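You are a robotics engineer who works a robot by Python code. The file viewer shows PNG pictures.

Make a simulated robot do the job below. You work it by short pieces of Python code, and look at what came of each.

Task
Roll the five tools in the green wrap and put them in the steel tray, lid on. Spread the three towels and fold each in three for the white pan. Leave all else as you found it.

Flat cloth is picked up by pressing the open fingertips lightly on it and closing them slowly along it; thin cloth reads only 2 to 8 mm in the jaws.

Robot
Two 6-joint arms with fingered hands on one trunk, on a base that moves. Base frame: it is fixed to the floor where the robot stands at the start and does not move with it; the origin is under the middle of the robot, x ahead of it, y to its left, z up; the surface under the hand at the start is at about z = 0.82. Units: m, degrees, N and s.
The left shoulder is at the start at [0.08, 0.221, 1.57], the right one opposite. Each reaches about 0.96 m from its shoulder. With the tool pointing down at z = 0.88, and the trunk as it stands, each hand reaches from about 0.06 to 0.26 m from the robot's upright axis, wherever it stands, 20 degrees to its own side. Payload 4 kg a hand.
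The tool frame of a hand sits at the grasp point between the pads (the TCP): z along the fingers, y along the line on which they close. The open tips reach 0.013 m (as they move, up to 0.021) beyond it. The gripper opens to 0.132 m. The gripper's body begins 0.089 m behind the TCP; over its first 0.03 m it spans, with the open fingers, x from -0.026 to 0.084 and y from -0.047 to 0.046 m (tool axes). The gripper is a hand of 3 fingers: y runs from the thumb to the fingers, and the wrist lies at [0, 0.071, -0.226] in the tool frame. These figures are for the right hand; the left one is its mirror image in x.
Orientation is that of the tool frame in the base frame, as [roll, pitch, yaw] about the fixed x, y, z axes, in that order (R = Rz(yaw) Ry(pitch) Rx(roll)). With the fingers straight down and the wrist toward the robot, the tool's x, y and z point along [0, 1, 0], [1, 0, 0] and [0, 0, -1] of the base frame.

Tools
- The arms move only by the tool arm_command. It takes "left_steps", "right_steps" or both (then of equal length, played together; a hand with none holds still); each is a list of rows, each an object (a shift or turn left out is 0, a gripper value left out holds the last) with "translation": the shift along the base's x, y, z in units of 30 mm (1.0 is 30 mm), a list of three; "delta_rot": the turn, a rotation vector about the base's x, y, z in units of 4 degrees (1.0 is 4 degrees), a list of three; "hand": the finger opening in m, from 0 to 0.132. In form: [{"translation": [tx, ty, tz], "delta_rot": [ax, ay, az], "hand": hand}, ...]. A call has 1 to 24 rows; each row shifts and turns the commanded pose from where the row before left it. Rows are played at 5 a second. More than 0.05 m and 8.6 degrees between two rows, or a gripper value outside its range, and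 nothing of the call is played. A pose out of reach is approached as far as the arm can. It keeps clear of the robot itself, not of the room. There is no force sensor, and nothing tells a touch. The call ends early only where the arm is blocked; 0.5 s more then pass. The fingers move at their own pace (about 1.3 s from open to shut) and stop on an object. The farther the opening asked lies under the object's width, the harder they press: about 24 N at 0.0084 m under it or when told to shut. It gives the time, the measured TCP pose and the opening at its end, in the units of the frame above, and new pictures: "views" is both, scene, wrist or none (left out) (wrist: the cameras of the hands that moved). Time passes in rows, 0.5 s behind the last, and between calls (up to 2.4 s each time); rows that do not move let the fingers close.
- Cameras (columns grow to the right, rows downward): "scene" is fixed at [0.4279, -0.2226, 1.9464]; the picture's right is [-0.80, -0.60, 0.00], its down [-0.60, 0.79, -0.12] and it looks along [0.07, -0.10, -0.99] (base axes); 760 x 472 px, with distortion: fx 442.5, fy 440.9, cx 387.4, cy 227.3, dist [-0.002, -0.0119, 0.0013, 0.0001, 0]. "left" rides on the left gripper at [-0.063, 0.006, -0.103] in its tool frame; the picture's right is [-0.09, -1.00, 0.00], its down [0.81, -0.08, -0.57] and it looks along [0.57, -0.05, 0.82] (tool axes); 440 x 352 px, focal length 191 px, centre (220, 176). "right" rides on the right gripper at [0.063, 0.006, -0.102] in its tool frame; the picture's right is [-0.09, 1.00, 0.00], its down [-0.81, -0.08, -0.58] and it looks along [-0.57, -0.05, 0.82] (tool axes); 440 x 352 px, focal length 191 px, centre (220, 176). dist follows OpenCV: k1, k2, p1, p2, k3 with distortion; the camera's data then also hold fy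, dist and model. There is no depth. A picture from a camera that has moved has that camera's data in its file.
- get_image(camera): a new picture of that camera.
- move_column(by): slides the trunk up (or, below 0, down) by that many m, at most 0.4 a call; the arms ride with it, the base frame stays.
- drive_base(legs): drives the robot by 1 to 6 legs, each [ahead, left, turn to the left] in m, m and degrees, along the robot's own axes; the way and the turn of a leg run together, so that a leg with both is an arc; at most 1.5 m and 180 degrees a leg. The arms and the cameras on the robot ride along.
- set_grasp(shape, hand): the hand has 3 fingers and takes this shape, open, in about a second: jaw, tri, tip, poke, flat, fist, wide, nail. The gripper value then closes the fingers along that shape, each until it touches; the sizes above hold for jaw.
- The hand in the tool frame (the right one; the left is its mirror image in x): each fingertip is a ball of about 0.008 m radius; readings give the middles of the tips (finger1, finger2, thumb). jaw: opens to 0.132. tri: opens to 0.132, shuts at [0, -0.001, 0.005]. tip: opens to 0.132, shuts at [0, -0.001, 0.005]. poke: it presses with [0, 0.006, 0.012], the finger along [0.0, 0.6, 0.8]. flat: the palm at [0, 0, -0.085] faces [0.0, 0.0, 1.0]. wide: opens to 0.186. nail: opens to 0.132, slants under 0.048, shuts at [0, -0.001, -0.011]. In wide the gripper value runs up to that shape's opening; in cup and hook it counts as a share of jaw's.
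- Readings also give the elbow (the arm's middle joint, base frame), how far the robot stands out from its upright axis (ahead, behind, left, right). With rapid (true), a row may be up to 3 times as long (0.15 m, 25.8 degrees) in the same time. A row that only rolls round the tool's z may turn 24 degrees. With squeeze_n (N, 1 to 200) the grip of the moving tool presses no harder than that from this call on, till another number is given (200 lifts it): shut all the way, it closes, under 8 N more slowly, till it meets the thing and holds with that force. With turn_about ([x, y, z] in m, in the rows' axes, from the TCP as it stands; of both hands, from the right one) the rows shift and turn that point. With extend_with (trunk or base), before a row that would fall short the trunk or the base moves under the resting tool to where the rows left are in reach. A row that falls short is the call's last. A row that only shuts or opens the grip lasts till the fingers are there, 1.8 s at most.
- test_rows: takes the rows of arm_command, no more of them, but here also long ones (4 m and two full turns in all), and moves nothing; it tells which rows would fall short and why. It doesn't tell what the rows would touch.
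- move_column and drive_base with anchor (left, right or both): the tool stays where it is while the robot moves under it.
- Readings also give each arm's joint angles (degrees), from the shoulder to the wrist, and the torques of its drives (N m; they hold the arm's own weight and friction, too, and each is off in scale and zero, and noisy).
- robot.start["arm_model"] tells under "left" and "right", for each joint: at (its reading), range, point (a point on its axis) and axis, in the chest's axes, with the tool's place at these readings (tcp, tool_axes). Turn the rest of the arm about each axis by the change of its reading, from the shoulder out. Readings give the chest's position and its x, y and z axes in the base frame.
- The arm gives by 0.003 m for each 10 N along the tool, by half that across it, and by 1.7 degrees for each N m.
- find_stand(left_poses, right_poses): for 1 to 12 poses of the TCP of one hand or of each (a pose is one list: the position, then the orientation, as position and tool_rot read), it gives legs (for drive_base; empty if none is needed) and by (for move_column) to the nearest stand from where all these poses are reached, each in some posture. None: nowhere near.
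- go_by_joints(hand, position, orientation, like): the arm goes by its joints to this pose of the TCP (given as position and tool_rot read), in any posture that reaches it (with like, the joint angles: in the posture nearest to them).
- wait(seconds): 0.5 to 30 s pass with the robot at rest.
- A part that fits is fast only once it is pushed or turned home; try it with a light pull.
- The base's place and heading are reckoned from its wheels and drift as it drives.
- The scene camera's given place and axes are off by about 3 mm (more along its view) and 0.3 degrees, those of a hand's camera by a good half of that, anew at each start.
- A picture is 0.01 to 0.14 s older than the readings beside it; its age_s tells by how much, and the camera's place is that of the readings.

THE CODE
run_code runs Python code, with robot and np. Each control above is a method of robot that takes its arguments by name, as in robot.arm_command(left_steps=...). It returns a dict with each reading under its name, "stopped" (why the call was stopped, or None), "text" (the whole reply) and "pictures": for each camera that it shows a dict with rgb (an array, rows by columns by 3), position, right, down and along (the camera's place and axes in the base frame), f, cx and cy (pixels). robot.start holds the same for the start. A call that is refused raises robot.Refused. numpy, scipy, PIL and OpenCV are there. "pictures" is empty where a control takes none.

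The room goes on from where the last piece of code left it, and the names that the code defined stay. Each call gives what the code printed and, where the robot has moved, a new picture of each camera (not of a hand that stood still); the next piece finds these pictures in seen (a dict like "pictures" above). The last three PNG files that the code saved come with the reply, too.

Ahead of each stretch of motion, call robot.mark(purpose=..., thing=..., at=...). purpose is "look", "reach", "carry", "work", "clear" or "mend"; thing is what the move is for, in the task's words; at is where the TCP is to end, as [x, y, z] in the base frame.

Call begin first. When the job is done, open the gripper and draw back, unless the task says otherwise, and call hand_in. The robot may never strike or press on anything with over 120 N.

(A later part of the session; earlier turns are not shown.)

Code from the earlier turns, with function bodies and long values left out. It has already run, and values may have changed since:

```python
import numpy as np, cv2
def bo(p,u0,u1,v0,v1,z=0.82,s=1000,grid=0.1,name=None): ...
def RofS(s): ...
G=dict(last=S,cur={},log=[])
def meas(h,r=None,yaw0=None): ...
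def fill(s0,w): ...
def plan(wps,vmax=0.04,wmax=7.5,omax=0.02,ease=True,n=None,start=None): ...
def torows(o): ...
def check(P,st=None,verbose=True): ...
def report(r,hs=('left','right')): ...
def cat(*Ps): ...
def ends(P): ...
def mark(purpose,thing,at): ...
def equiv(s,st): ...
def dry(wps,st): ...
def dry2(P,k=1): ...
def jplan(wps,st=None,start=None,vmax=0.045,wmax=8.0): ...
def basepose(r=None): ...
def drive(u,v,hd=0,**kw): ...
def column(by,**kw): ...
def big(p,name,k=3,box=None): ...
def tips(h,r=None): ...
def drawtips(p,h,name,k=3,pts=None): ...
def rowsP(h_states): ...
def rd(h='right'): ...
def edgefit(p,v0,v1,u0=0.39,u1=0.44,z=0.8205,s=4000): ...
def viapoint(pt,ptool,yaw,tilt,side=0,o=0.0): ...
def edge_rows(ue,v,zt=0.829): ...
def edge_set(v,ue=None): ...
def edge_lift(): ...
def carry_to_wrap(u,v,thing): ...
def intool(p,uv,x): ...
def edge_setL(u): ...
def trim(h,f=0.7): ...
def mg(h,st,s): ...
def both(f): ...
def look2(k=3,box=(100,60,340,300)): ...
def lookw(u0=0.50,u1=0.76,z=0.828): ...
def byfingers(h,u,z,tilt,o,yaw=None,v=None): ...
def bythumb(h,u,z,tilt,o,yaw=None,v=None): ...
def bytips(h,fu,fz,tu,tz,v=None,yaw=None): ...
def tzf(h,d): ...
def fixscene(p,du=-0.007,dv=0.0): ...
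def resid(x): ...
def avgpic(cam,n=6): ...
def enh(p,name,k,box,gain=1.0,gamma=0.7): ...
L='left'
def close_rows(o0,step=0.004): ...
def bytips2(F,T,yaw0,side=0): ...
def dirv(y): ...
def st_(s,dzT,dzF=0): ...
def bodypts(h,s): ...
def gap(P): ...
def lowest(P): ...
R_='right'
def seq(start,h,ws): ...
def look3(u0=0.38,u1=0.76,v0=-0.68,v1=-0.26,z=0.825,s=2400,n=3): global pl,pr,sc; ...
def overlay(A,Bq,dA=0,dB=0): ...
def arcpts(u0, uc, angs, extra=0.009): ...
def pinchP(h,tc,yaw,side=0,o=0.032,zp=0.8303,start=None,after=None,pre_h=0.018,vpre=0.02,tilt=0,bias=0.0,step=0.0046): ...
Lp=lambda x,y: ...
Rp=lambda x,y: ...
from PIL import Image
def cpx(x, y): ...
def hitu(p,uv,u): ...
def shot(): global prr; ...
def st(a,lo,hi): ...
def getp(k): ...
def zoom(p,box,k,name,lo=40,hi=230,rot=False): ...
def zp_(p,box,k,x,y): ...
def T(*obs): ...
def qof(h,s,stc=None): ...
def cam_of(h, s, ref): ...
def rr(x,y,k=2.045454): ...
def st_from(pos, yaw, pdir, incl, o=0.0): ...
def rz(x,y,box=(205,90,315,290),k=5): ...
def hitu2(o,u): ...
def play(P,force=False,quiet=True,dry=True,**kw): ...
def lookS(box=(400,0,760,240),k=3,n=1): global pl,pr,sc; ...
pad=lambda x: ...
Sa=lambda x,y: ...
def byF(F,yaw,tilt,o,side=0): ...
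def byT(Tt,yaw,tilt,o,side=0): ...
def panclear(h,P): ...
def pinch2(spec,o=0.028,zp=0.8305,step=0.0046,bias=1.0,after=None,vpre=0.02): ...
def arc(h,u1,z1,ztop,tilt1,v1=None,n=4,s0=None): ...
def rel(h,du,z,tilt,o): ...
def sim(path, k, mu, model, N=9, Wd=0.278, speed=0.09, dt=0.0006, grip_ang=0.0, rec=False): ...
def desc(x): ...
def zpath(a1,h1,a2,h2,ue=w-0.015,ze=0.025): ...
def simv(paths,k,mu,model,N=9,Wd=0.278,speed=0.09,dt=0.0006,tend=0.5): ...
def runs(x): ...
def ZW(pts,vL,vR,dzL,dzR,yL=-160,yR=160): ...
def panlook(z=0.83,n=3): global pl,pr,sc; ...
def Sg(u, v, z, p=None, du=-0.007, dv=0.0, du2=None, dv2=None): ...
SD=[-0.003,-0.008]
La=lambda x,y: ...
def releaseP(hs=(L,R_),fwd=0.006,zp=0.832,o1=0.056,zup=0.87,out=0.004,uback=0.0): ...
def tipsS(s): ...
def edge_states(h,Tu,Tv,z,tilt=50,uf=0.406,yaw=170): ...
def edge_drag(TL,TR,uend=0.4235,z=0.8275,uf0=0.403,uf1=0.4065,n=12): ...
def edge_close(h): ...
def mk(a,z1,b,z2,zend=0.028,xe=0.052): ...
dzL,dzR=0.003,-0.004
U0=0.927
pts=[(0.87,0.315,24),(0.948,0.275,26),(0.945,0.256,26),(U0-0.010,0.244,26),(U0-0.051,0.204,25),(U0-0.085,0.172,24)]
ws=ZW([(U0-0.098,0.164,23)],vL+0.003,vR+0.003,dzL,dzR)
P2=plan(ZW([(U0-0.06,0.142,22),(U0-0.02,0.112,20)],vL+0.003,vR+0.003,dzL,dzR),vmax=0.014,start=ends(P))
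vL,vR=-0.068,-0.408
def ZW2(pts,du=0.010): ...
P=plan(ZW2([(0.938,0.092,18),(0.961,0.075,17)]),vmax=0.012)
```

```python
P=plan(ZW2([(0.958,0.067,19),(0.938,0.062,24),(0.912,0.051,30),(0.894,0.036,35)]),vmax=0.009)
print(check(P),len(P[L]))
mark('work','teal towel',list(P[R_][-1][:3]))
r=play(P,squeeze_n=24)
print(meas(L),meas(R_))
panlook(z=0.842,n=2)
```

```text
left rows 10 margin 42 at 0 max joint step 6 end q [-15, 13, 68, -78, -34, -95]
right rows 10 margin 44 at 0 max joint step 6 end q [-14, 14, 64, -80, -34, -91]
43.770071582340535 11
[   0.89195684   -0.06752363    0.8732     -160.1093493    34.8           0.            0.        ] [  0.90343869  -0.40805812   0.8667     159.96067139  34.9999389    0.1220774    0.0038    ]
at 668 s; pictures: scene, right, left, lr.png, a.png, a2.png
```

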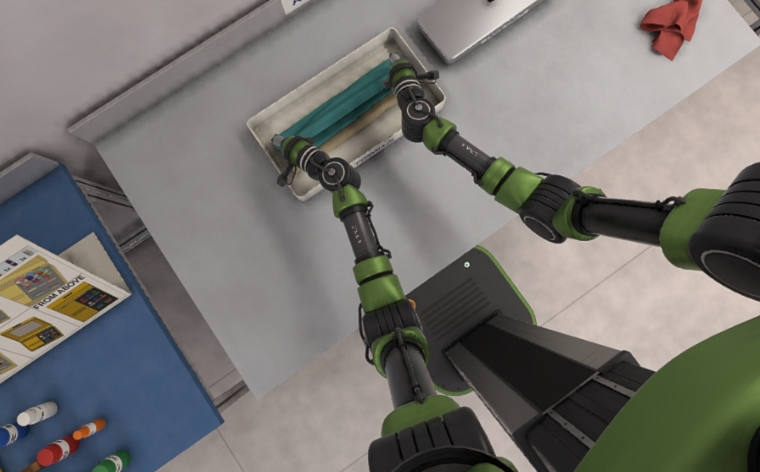

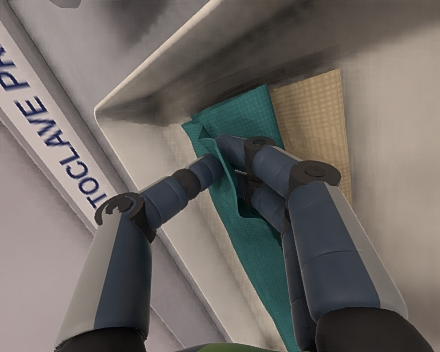

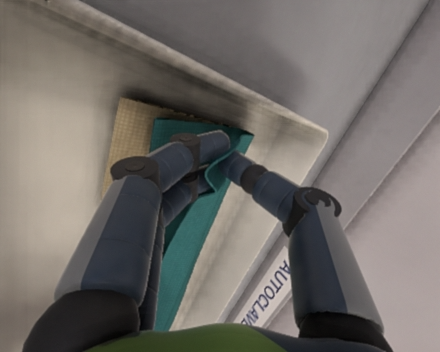

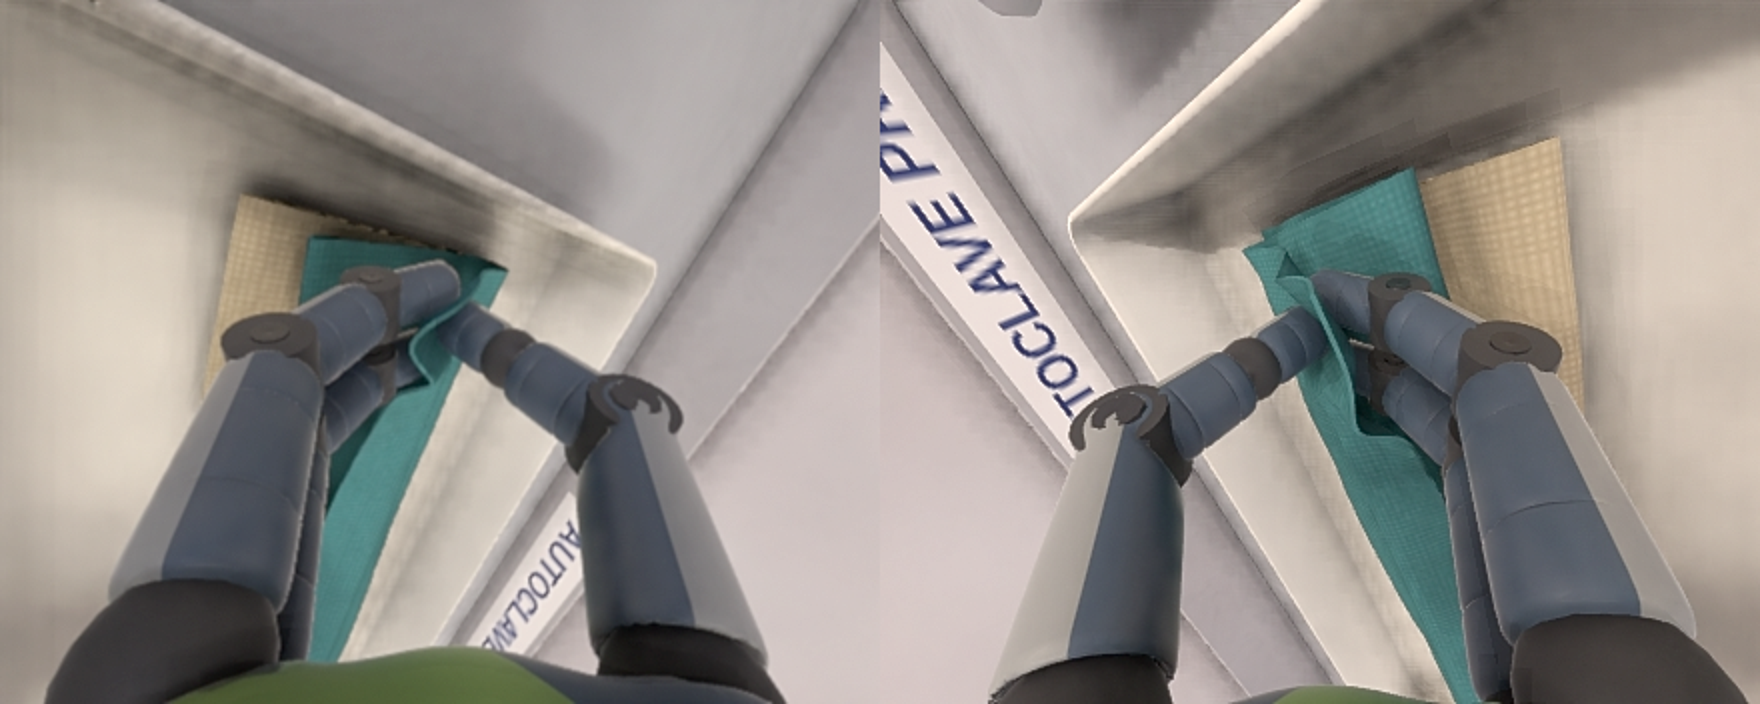

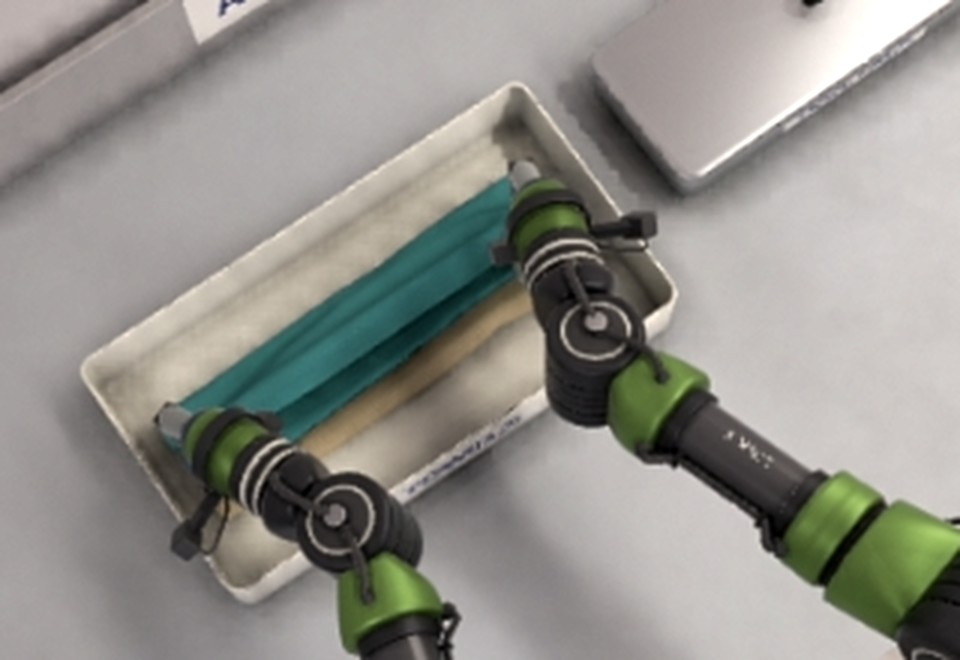

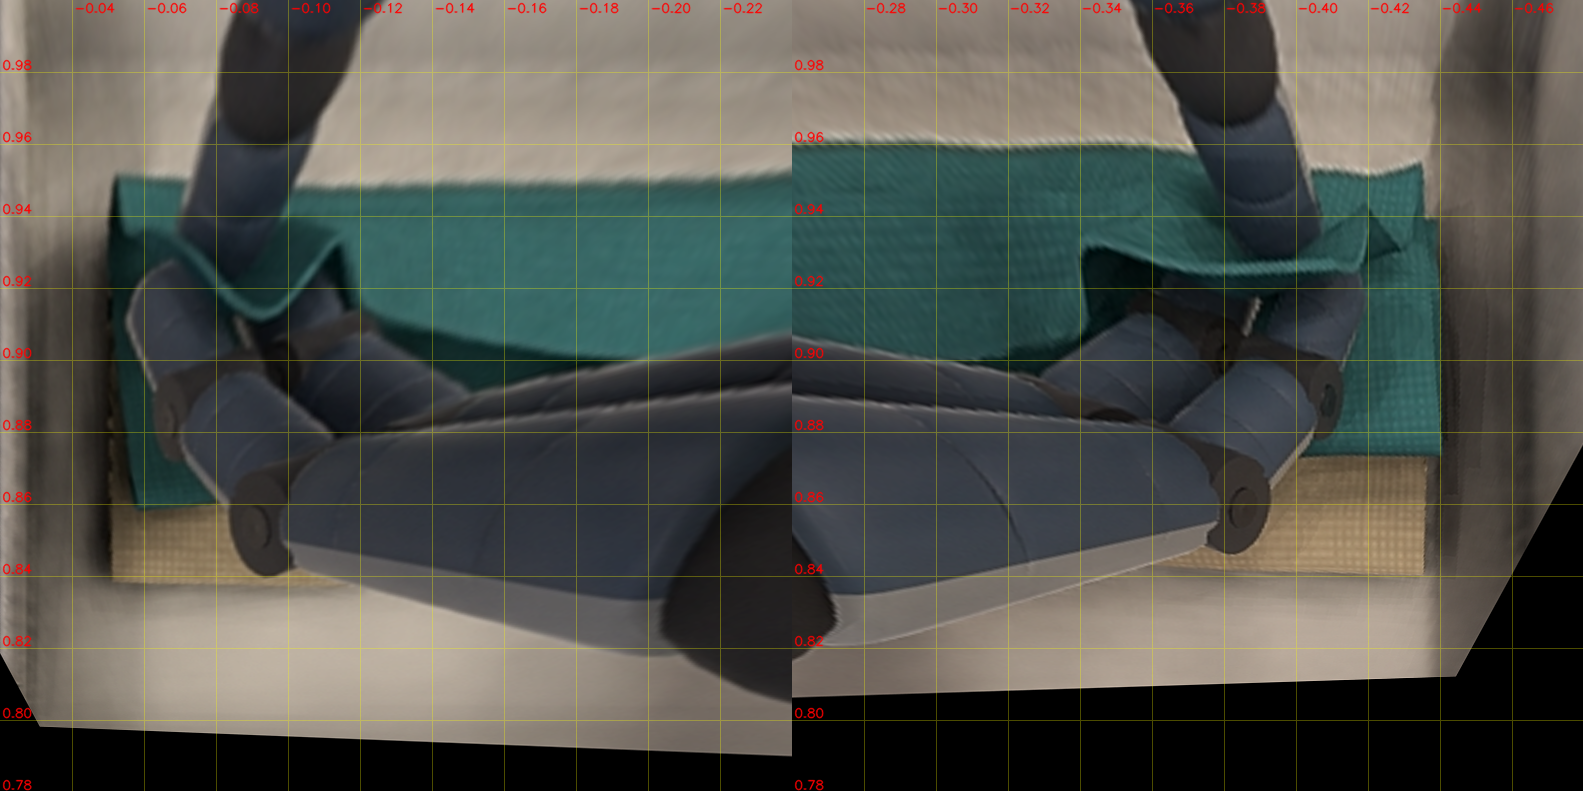

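```python
pr=avgpic('right',4);pl=avgpic('left',3);sc=avgpic('scene',4)
zoom(pr,(165,75,295,185),10,'a.png',5,150)
zoom(pl,(140,100,280,210),9,'b.png',5,150)
Image.fromarray(st(bo(fixscene(sc,*SD),0.80,1.0,-0.48,-0.02,z=0.842,s=3600,grid=0.02),5,170)).save('o0.png')
```

```text
at 668 s; pictures: a.png, b.png, o0.png
```

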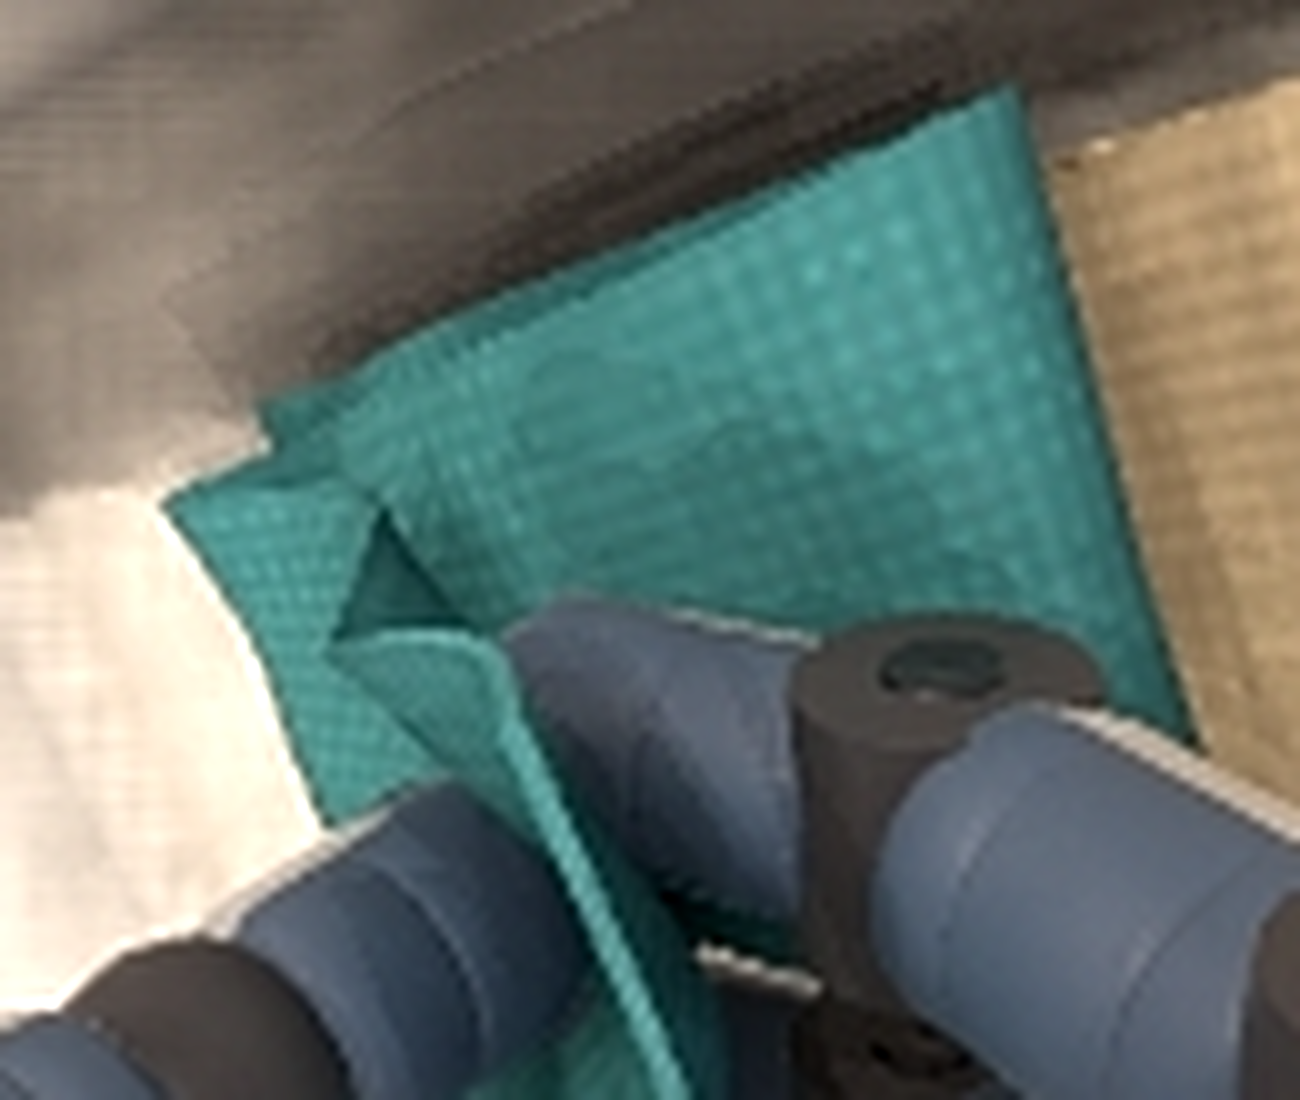

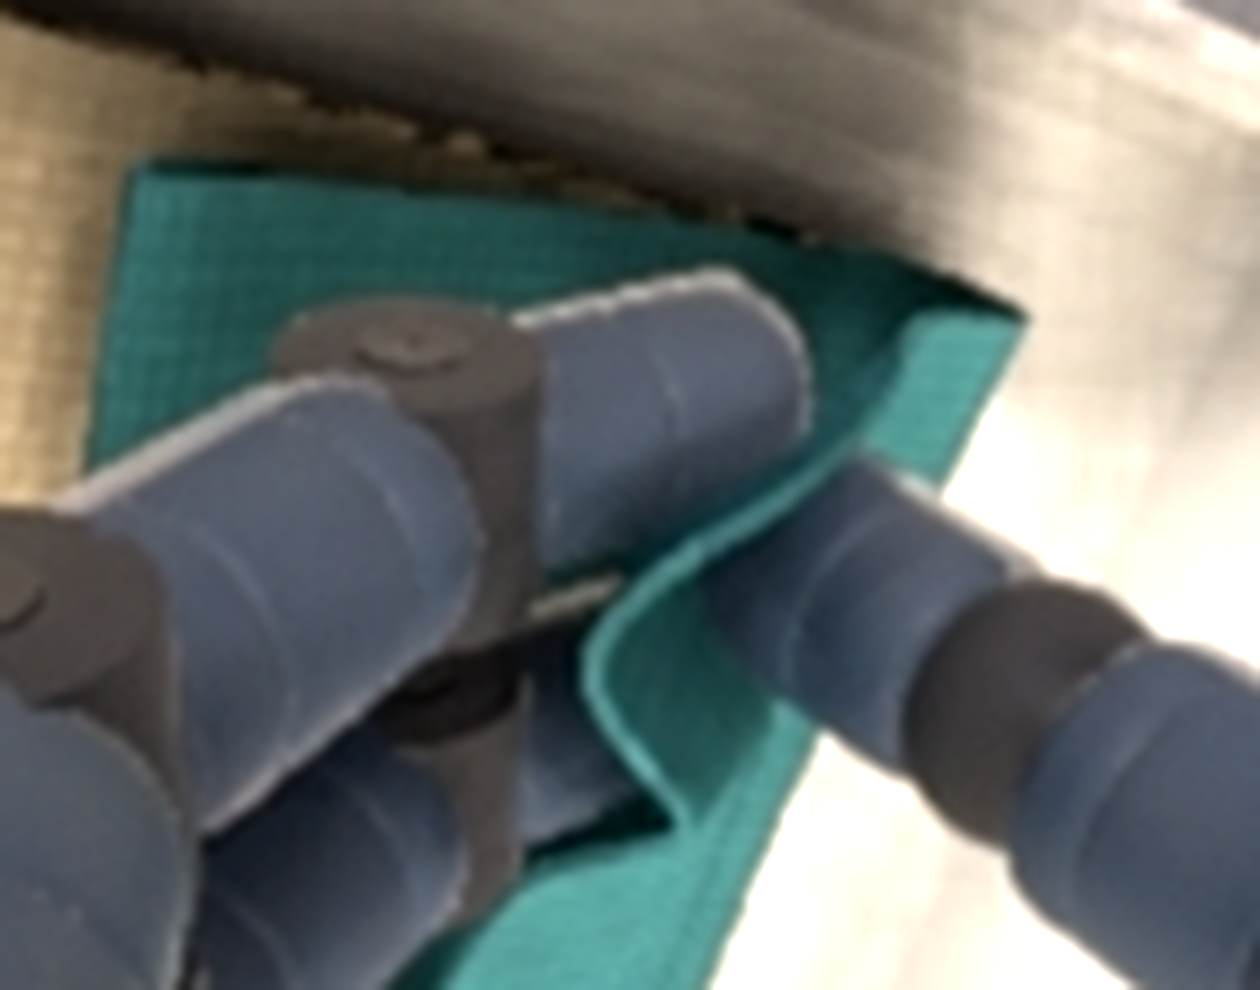

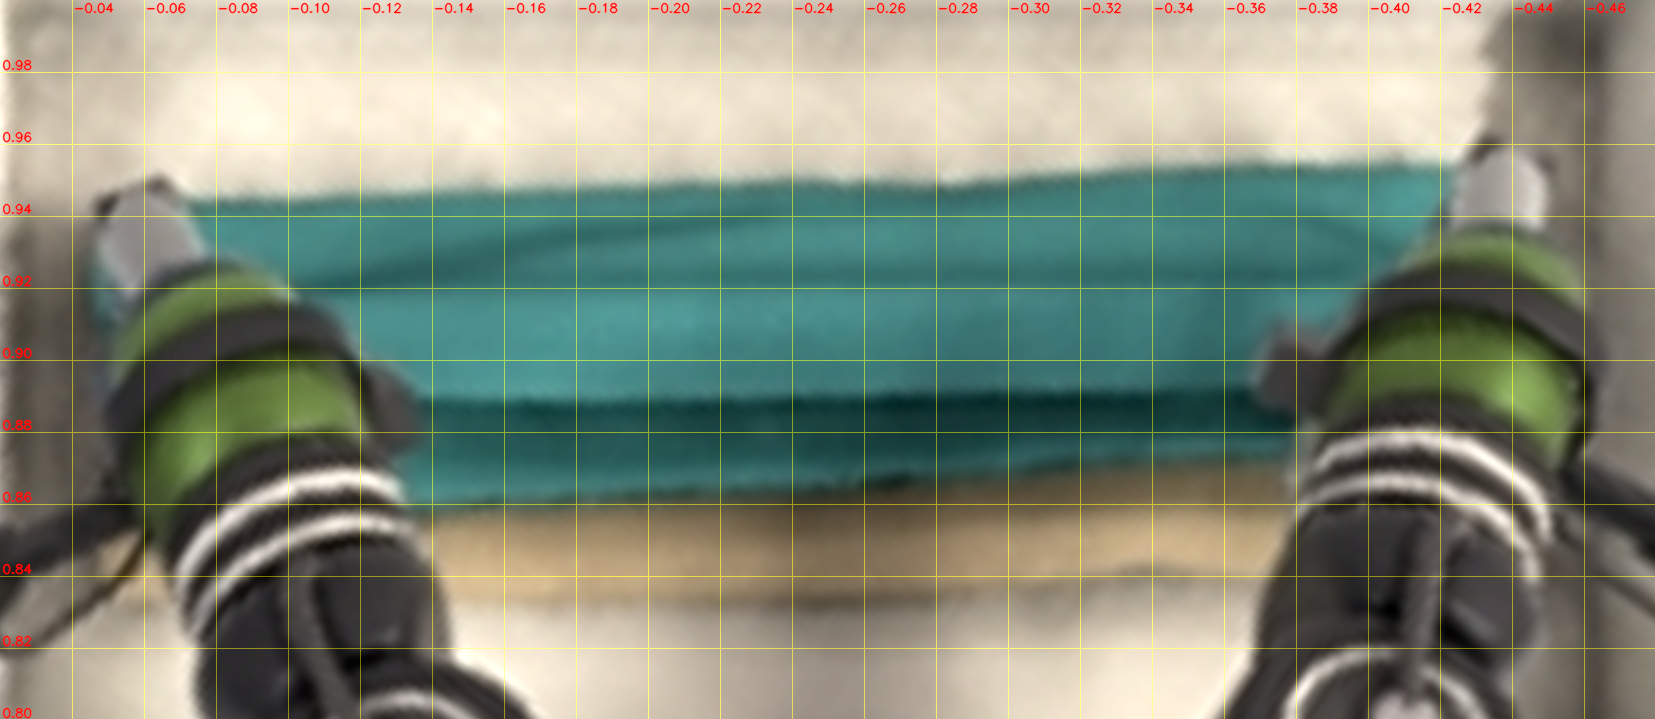

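```python
def wallclear(h,P):
    boxes=[((0.755,0.767),(-0.479,-0.017)),((0.995,1.007),(-0.479,-0.017)),((0.755,1.007),(-0.029,-0.017)),((0.755,1.007),(-0.479,-0.467))]
    out=[9]*4
    for s in P[h]:
        pts,r=bodypts(h,s)
        for i,((a,b),(c,d)) in enumerate(boxes):
            D=np.stack([np.maximum(0,np.maximum(a-pts[:,0],pts[:,0]-b)),np.maximum(0,np.maximum(c-pts[:,1],pts[:,1]-d)),np.maximum(0,pts[:,2]-0.885)],1)
            out[i]=min(out[i],(np.linalg.norm(D,axis=1)-r).min())
    return np.round(out,3)
def layoff(eL,eR,tilt=38,back=0.034):
    P1=plan({L:[dict(u=eL[0],z=eL[1],tilt=tilt)],R_:[dict(u=eR[0],z=eR[1],tilt=tilt)]},vmax=0.007)
    ws={}
    for h in (L,R_):
        s=P1[h][-1]; F=tipsS(s)[:2].mean(0)+[0.002,0,0.002]; y=s[3]
        ws[h]=[list(byF(F,y,tilt-2,0.014)),list(byF(F+[-0.008,0,0.001],y,tilt-7,0.026)),list(byF(F+[-back*0.7,0,0.002],y,tilt-15,0.03)),list(byF(F+[-back,0,0.006],y,tilt-20,0.03)),list(byF(F+[-back-0.003,0,0.04],y,tilt-20,0.03))]
    P2=plan(ws,vmax=[0.008,0.008,0.008,0.008,0.014],wmax=4,omax=0.008,start=ends(P1))
    return P1,P2
P1,P2=layoff((0.880,0.863),(0.894,0.861))
P=cat(P1,P2); print(check(P),wallclear(L,P),wallclear(R_,P),len(P[L]))
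for s in P[L]: print(np.round(tipsS(s)[[0,2]][:,[0,2]].ravel(),3),np.round(s[[4,6]],3))
```

```text
left rows 14 margin 37 at 14 max joint step 10 end q [-12, 12, 82, -37, -47, -135]
right rows 14 margin 38 at 14 max joint step 10 end q [-11, 14, 79, -37, -46, -134]
37.3173318924062 [0.033 0.081 0.016 0.296] [0.041 0.067 0.274 0.036] 15
[0.894 0.865 0.903 0.876] [35.  0.]
[0.892 0.863 0.9   0.875] [35.5  0. ]
[0.887 0.859 0.896 0.871] [36.5  0. ]
[0.883 0.856 0.891 0.868] [37.5  0. ]
[0.881 0.854 0.889 0.866] [38.  0.]
[0.883 0.855 0.894 0.869] [37.782  0.004]
[0.883 0.856 0.901 0.874] [36.445  0.012]
[0.879 0.856 0.904 0.879] [33.919  0.021]
[0.874 0.857 0.905 0.88 ] [30.164  0.027]
[0.866 0.857 0.9   0.879] [26.194  0.029]
[0.857 0.858 0.894 0.877] [22.032  0.03 ]
[0.849 0.862 0.887 0.878] [18.013  0.03 ]
[0.847 0.869 0.885 0.885] [18.    0.03]
[0.846 0.885 0.884 0.902] [18.    0.03]
[0.846 0.896 0.884 0.912] [18.    0.03]
at 668 s; pictures: none, as the robot has not moved
```

```python
P1,P2=layoff((0.880,0.863),(0.894,0.861),back=0.041)
mark('work','teal towel',list(P1[R_][-1][:3]))
P=cat(P1,{h:P2[h][:-3] for h in P2}); print(wallclear(L,P))
r=play(P,squeeze_n=24)
print(tips(L),tips(R_))
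panlook(z=0.845,n=2)
Image.fromarray(st(bo(fixscene(sc,*SD),0.80,1.0,-0.48,-0.02,z=0.845,s=3600,grid=0.02),5,170)).save('a.png')
```

```text
[0.029 0.081 0.016 0.296]
[[ 0.83067923 -0.05895083  0.86180481]
 [ 0.83926506 -0.08200413  0.86150713]
 [ 0.87687329 -0.05472993  0.87648175]] [[ 0.8468197  -0.41795611  0.85839943]
 [ 0.85664762 -0.39609977  0.85918845]
 [ 0.89325486 -0.42244198  0.87344813]]
at 671 s; pictures: scene, right, left, lr.png, a2.png, a.png
```

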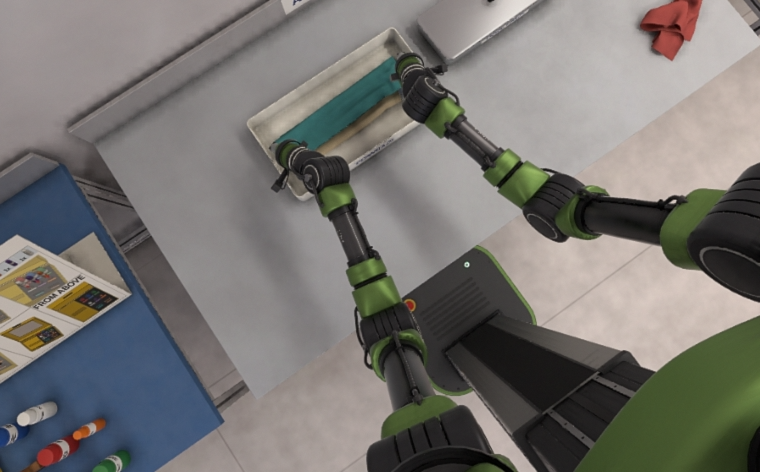

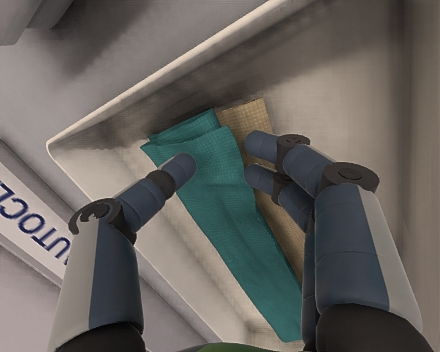

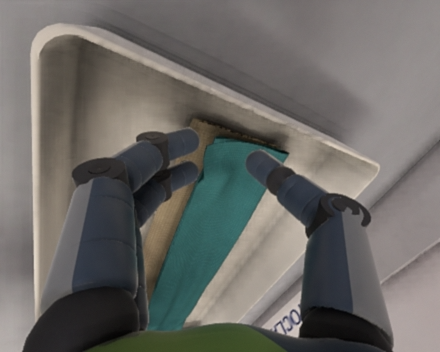

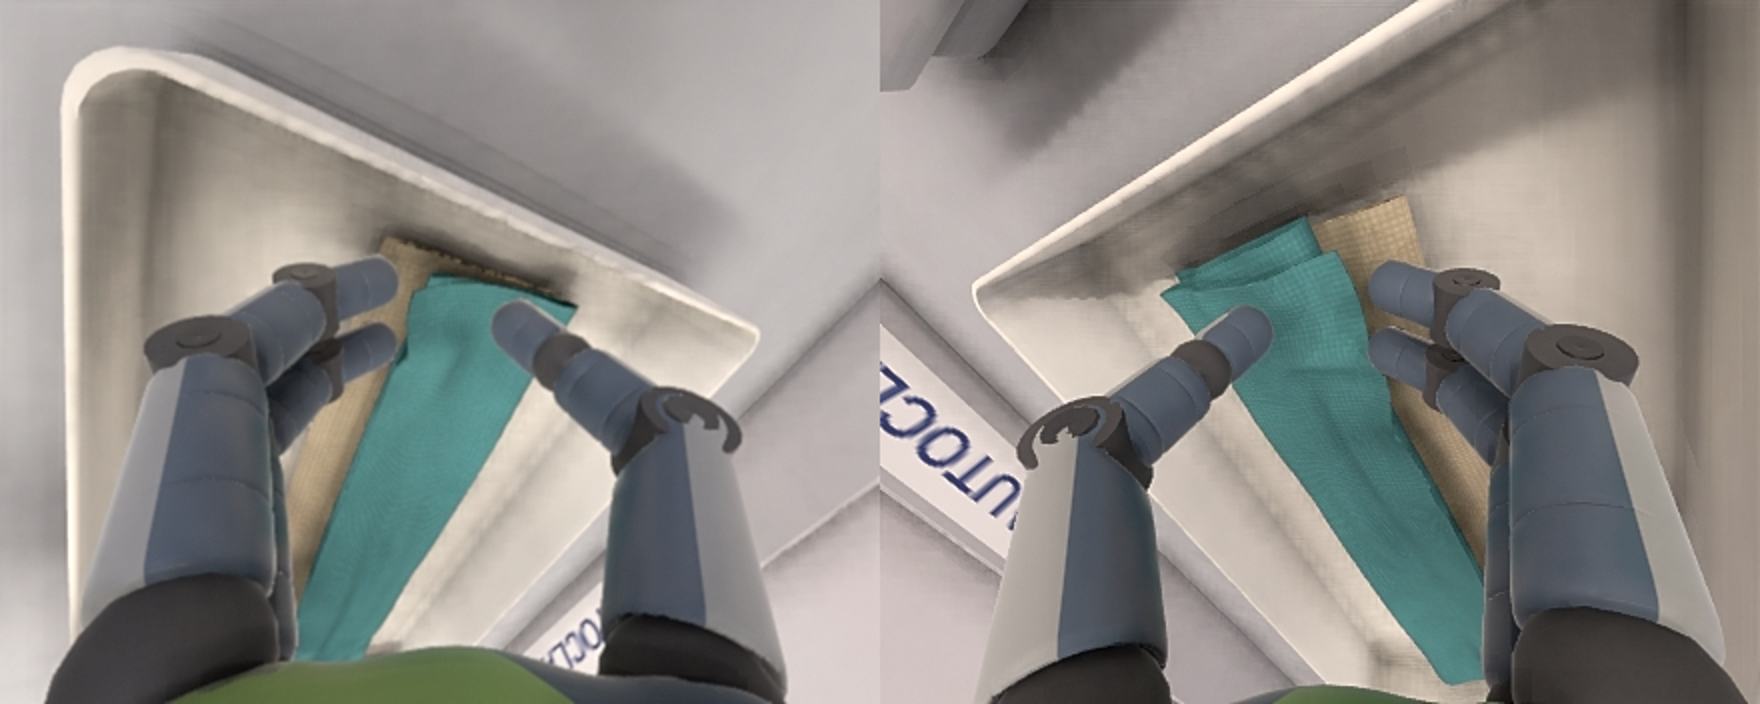

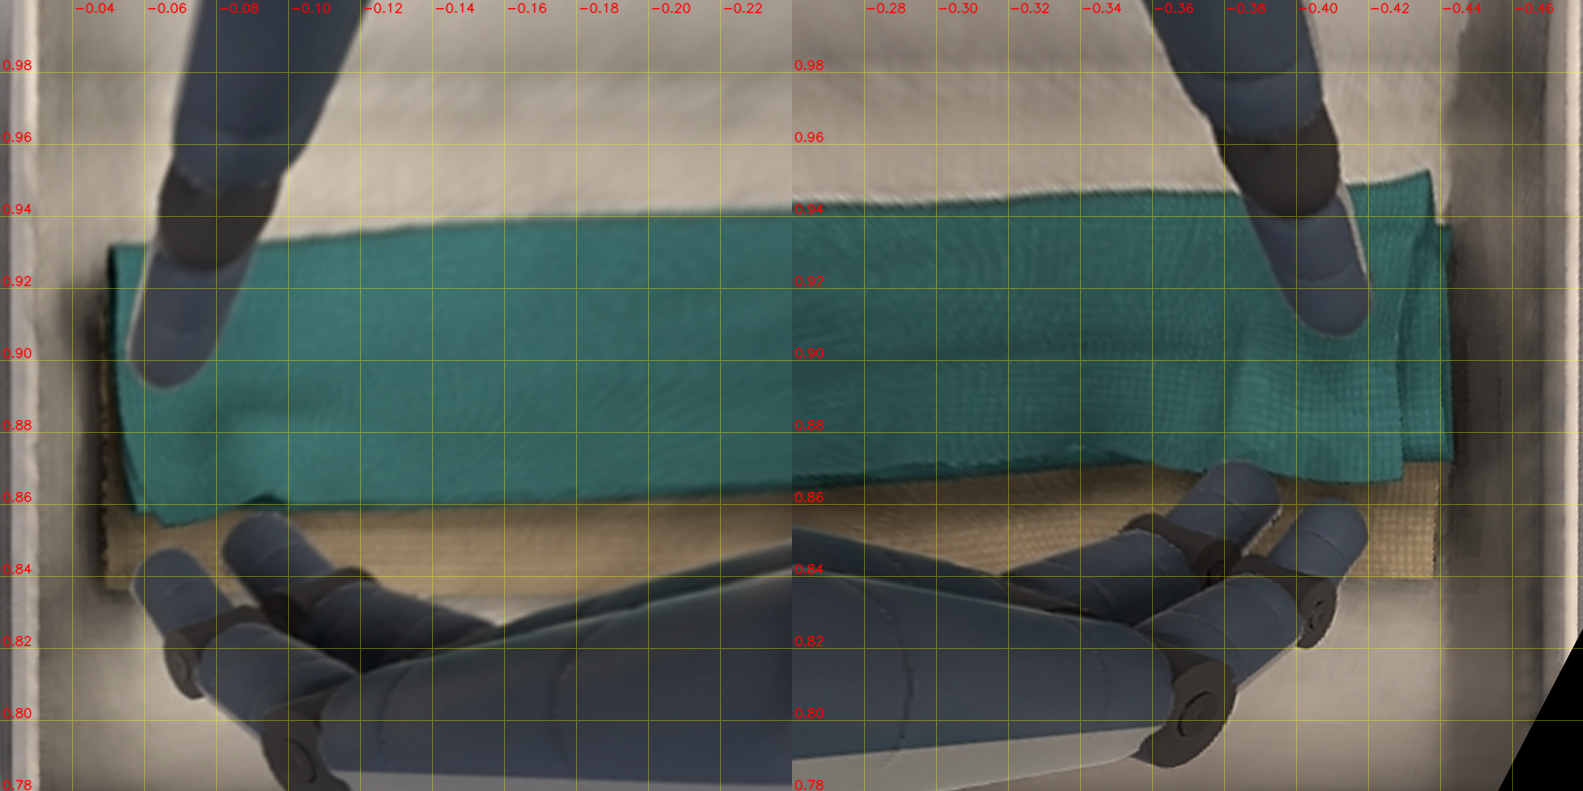

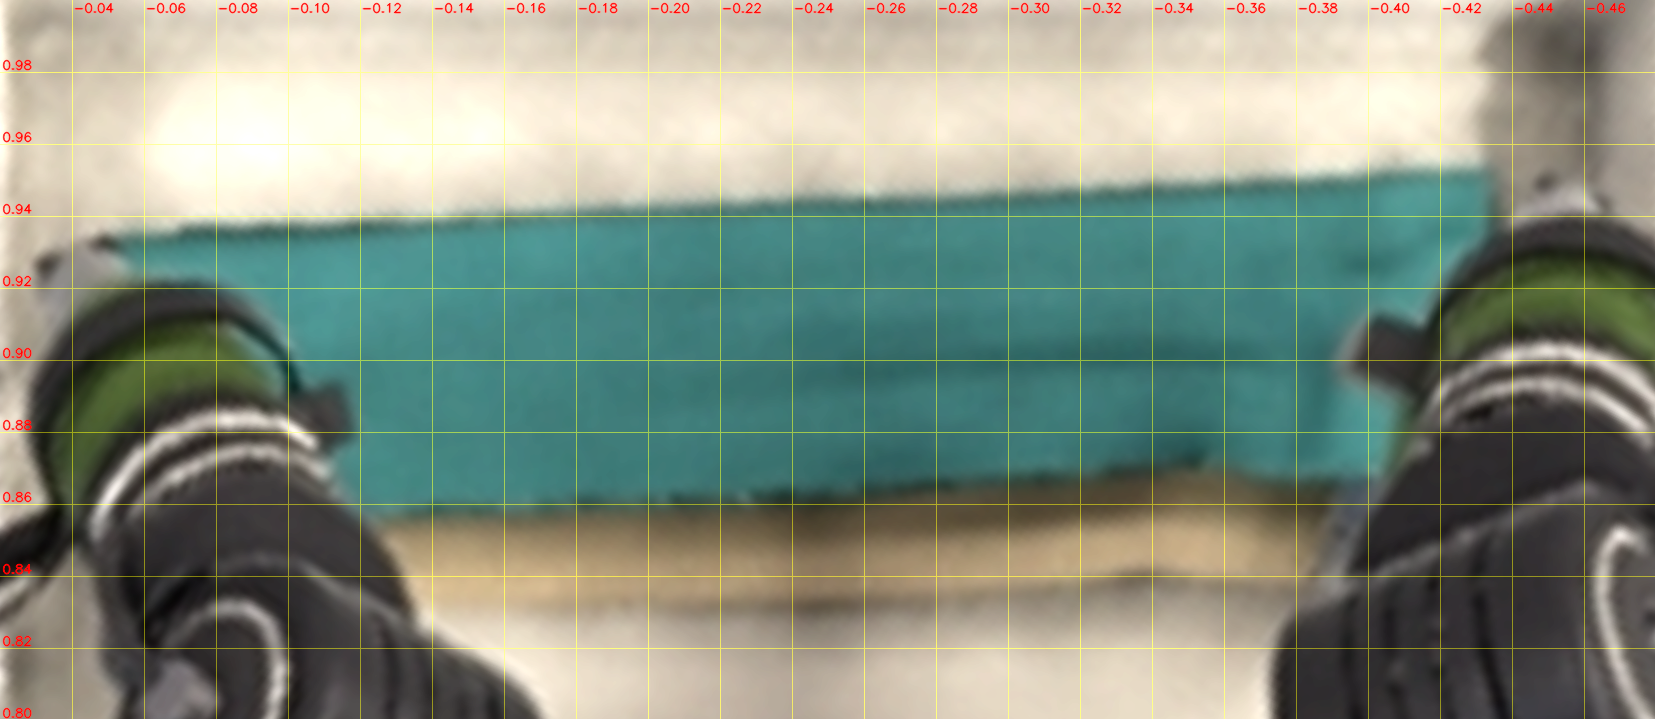

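```python
pl0,pr0=pl,pr
obsL={'topnear':Lp(412,291),'c1':Lp(430,275),'c2':Lp(578,305),'tan':Lp(386,237)}
obsR={'topnear':Rp(1337,251),'c1':Rp(1307,216),'c2':Rp(1161,293),'hem':Rp(1176,273),'tan':Rp(1405,196)}
P=plan({h:[dict(u=G['cur'][h][0]-0.004,z=0.90),dict(u=G['cur'][h][0]-0.03,z=0.95,tilt=18)] for h in (L,R_)},vmax=[0.014,0.025])
print(check(P),wallclear(L,P))
mark('clear','teal towel',list(P[R_][-1][:3]))
r=play(P,squeeze_n=24)
panlook(z=0.845,n=3)
zoom(pl,(150,70,290,170),6,'a.png',5,170);zoom(pr,(150,60,290,160),6,'b.png',5,170)
Image.fromarray(np.hstack([np.array(Image.open('a.png')),np.array(Image.open('b.png'))])).save('a2.png')
Image.fromarray(st(bo(fixscene(sc,*SD),0.80,1.0,-0.48,-0.02,z=0.845,s=3600,grid=0.02),5,170)).save('o0.png')
Image.open('lr.png').save('lr.png')
```

```text
left rows 6 margin 32 at 6 max joint step 5 end q [-13, 7, 96, -34, -55, -140]
right rows 6 margin 32 at 6 max joint step 6 end q [-12, 9, 93, -34, -54, -140]
31.927306339342465 [0.029 0.103 0.016 0.343]
at 673 s; pictures: scene, right, left, a2.png, o0.png, lr.png
```

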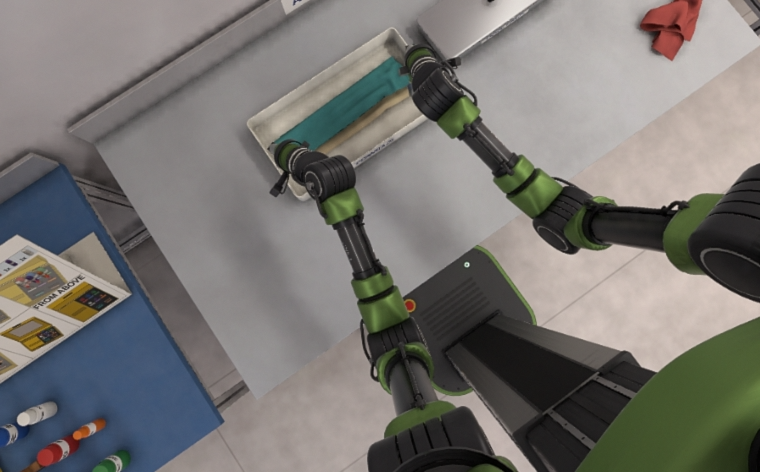

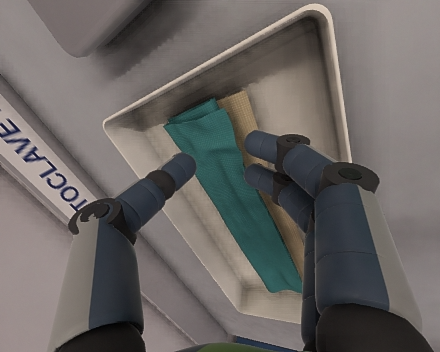

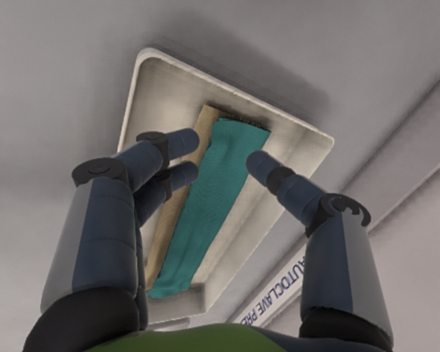

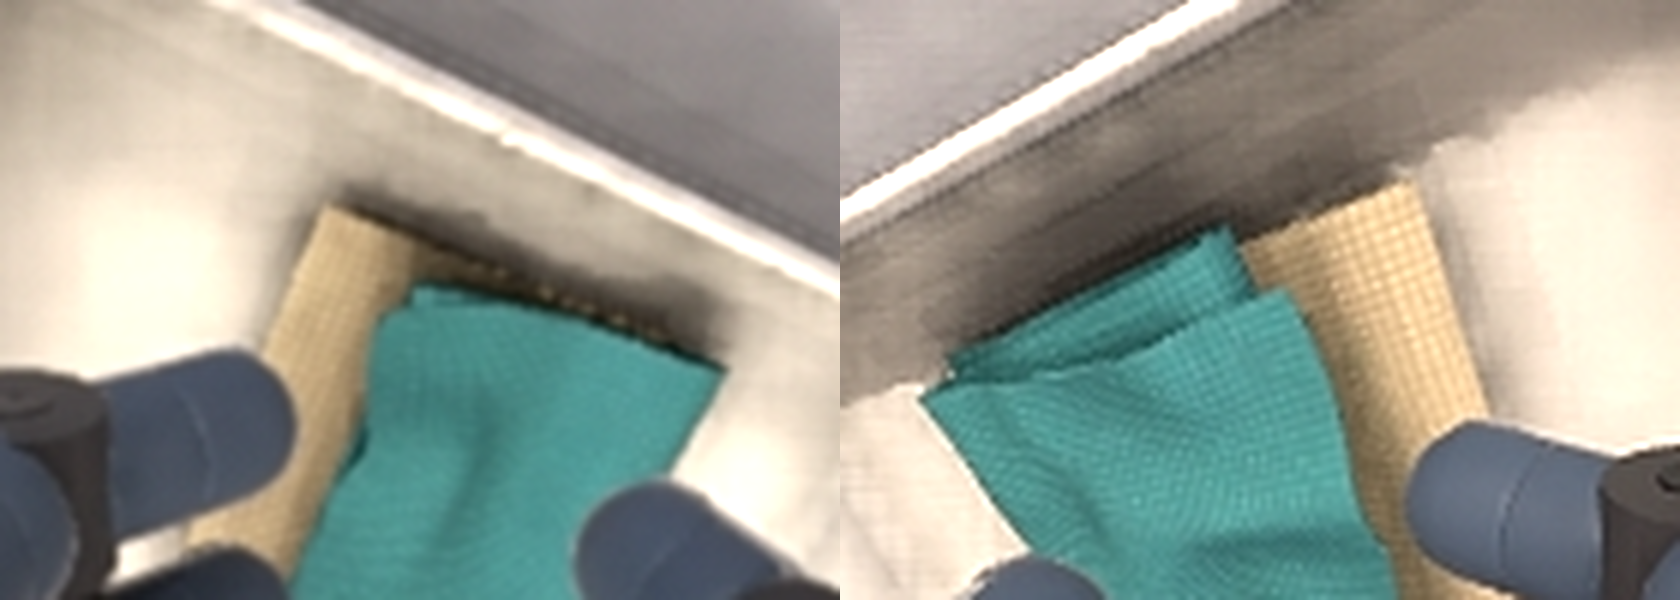

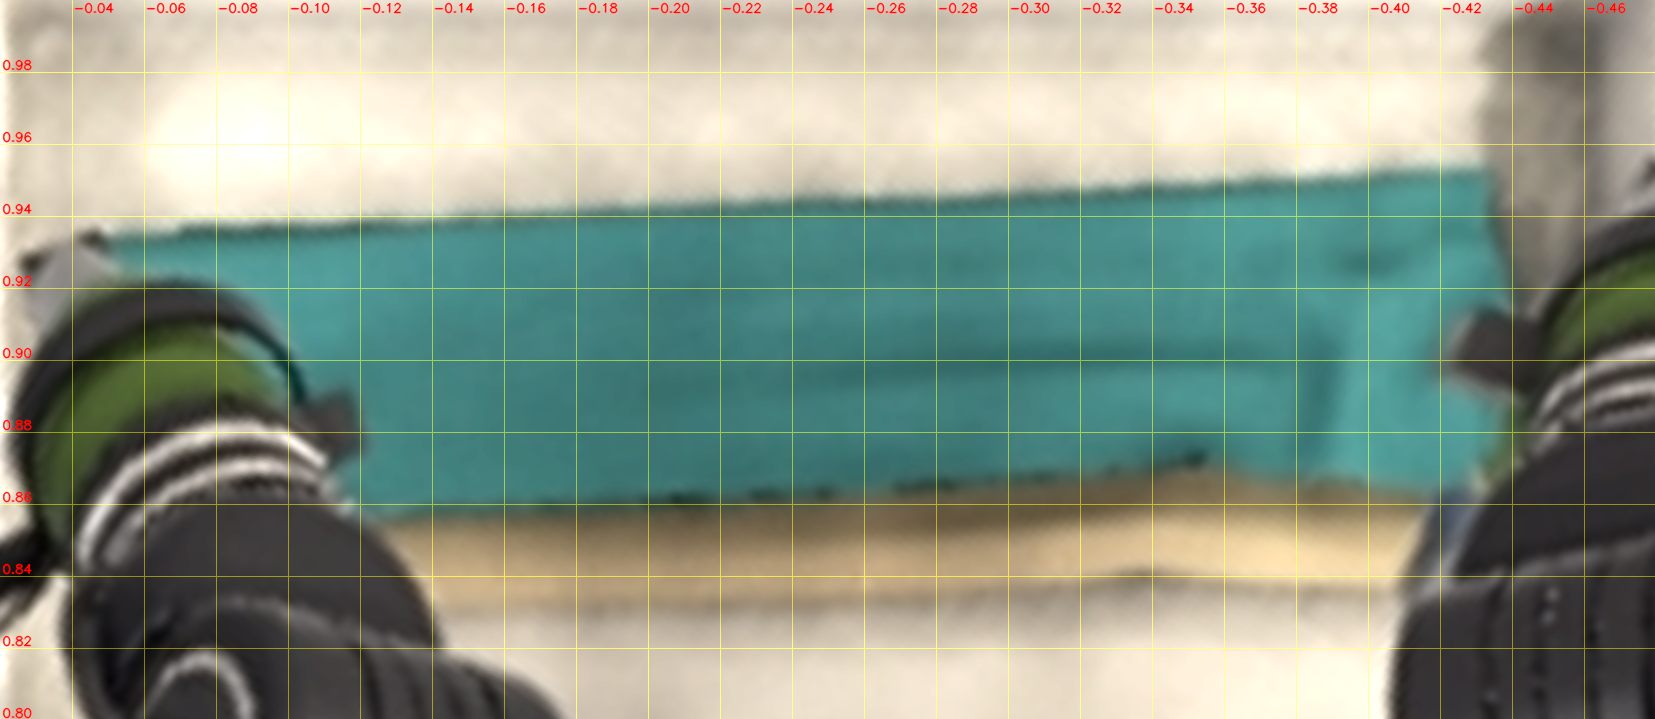

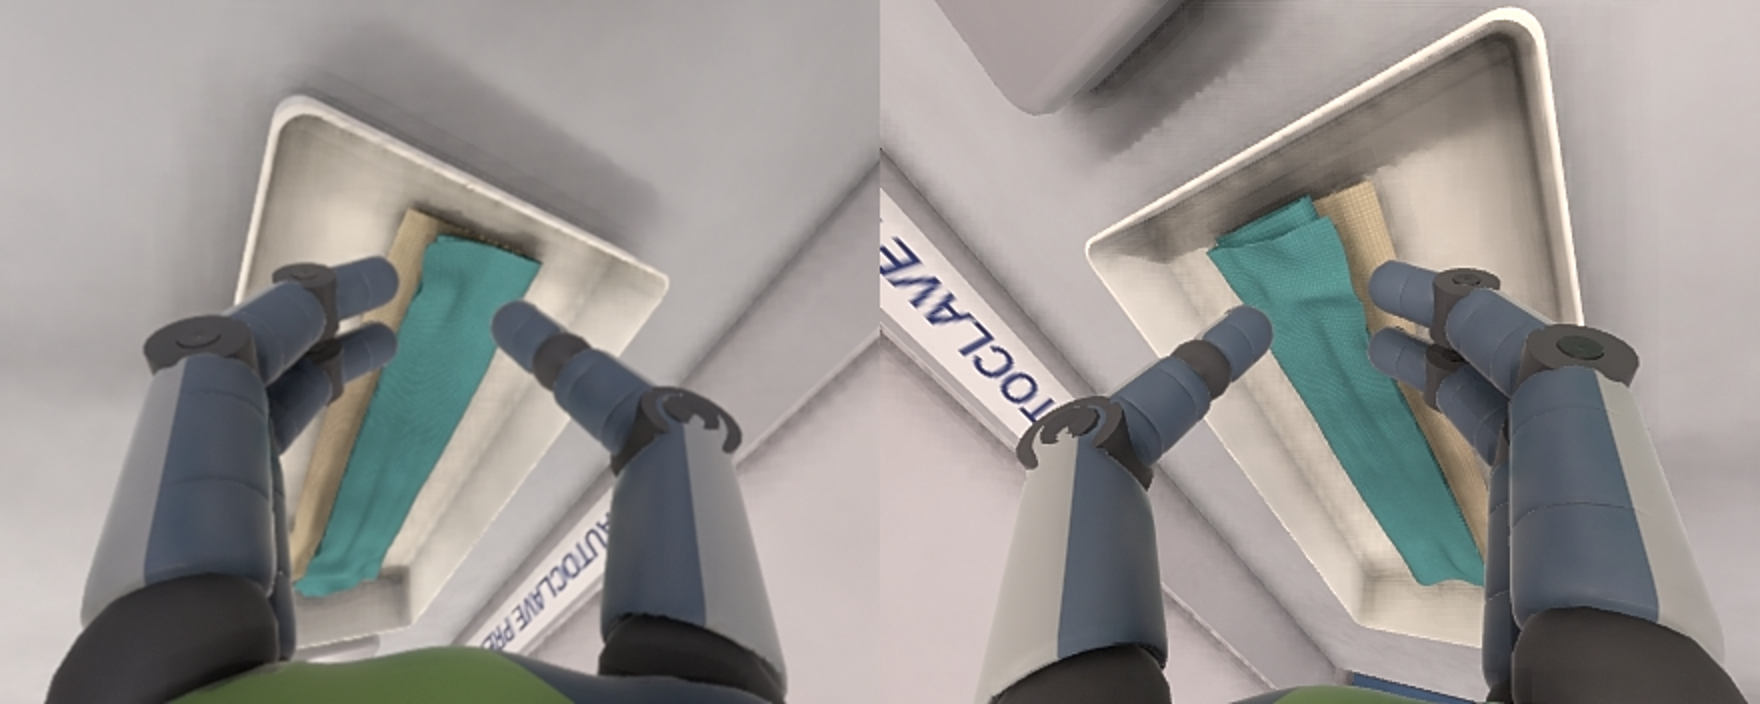

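```python
bl=(150,70,290,170);br=(150,60,290,160)
nl={'topnear':(383,316),'c1':(414,288),'c2':(727,370),'tan':(328,205)}
nr={'topnear':(1289-840,290),'c1':(1226-840,228),'c2':(919-840,398),'hem':(945-840,359),'tan':(1410-840,179)}
for k in nl: print('L',k,T(obsL[k],zp_(pl,bl,6,*nl[k])))
for k in nr: print('R',k,T(obsR[k],zp_(pr,br,6,*nr[k])))
print('c2 right w/ left cam',T(zp_(pr,br,6,*nr['c2']),Lp(378,577)))
print('near right w/ left cam',T(zp_(pr,br,6,*nr['topnear']),Lp(297,594)))
print('c2 left w/ right cam',T(zp_(pl,bl,6,*nl['c2']),Rp(1420,585)))
```

```text
L topnear (array([ 0.8517, -0.064 ,  0.8492]), array([0.0002, 0.0002]))
L c1 (array([ 0.8595, -0.059 ,  0.8404]), array([0.0002, 0.0002]))
L c2 (array([ 0.9343, -0.0509,  0.842 ]), array([0.0004, 0.0004]))
L tan (array([ 0.8388, -0.0514,  0.8377]), array([0.0003, 0.0003]))
R topnear (array([ 0.8715, -0.426 ,  0.8339]), array([0.0002, 0.0002]))
R c1 (array([ 0.8927, -0.4374,  0.8006]), array([0.0005, 0.0005]))
R c2 (array([ 0.963 , -0.435 ,  0.8346]), array([0.0003, 0.0003]))
R hem (array([ 0.9642, -0.4385,  0.8178]), array([0.0002, 0.0002]))
R tan (array([ 0.8398, -0.4371,  0.8445]), array([0.0005, 0.0005]))
c2 right w/ left cam (array([ 0.9597, -0.4352,  0.8388]), array([0.0003, 0.0003]))
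near right w/ left cam (array([ 0.8679, -0.4282,  0.8497]), array([0.0025, 0.0025]))
c2 left w/ right cam (array([ 0.9324, -0.0507,  0.8459]), array([0.0011, 0.0011]))
at 673 s; pictures: none, as the robot has not moved
```

```python
sc=avgpic('scene',8)
Image.fromarray(st(bo(fixscene(sc,*SD),0.40,0.78,-1.32,-0.94,z=0.828,s=3000,grid=0.02),10,190)).save('o0.png')
zoom(sc,(620,0,720,75),14,'a.png',10,190)
Image.fromarray(st(bo(fixscene(sc,*SD),0.38,1.1,-1.35,-0.3,z=0.828,s=1500,grid=0.05),10,220)).save('b.png')
print(basepose(),G['last']['chest'] if 'chest' in G['last'] else [k for k in G['last']])
```

```text
[ 0.20557456 -0.23896658  0.1906507 ] ['stopped', 'text', 'time_s', 'left_position', 'left_tool_rot', 'left_opening', 'left_shape', 'left_fingertips', 'left_joint angles', 'left_joint torques', 'left_elbow', 'right_position', 'right_tool_rot', 'right_opening', 'right_shape', 'right_fingertips', 'right_joint angles', 'right_joint torques', 'right_elbow', "left joints allow a turn about the tool's z of", "right joints allow a turn about the tool's z of", 'trunk travel left (down, up)', 'robot x, y, heading', 'stands out', 'chest position', 'chest axes', 'pictures']
at 673 s; pictures: o0.png, a.png, b.png
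```

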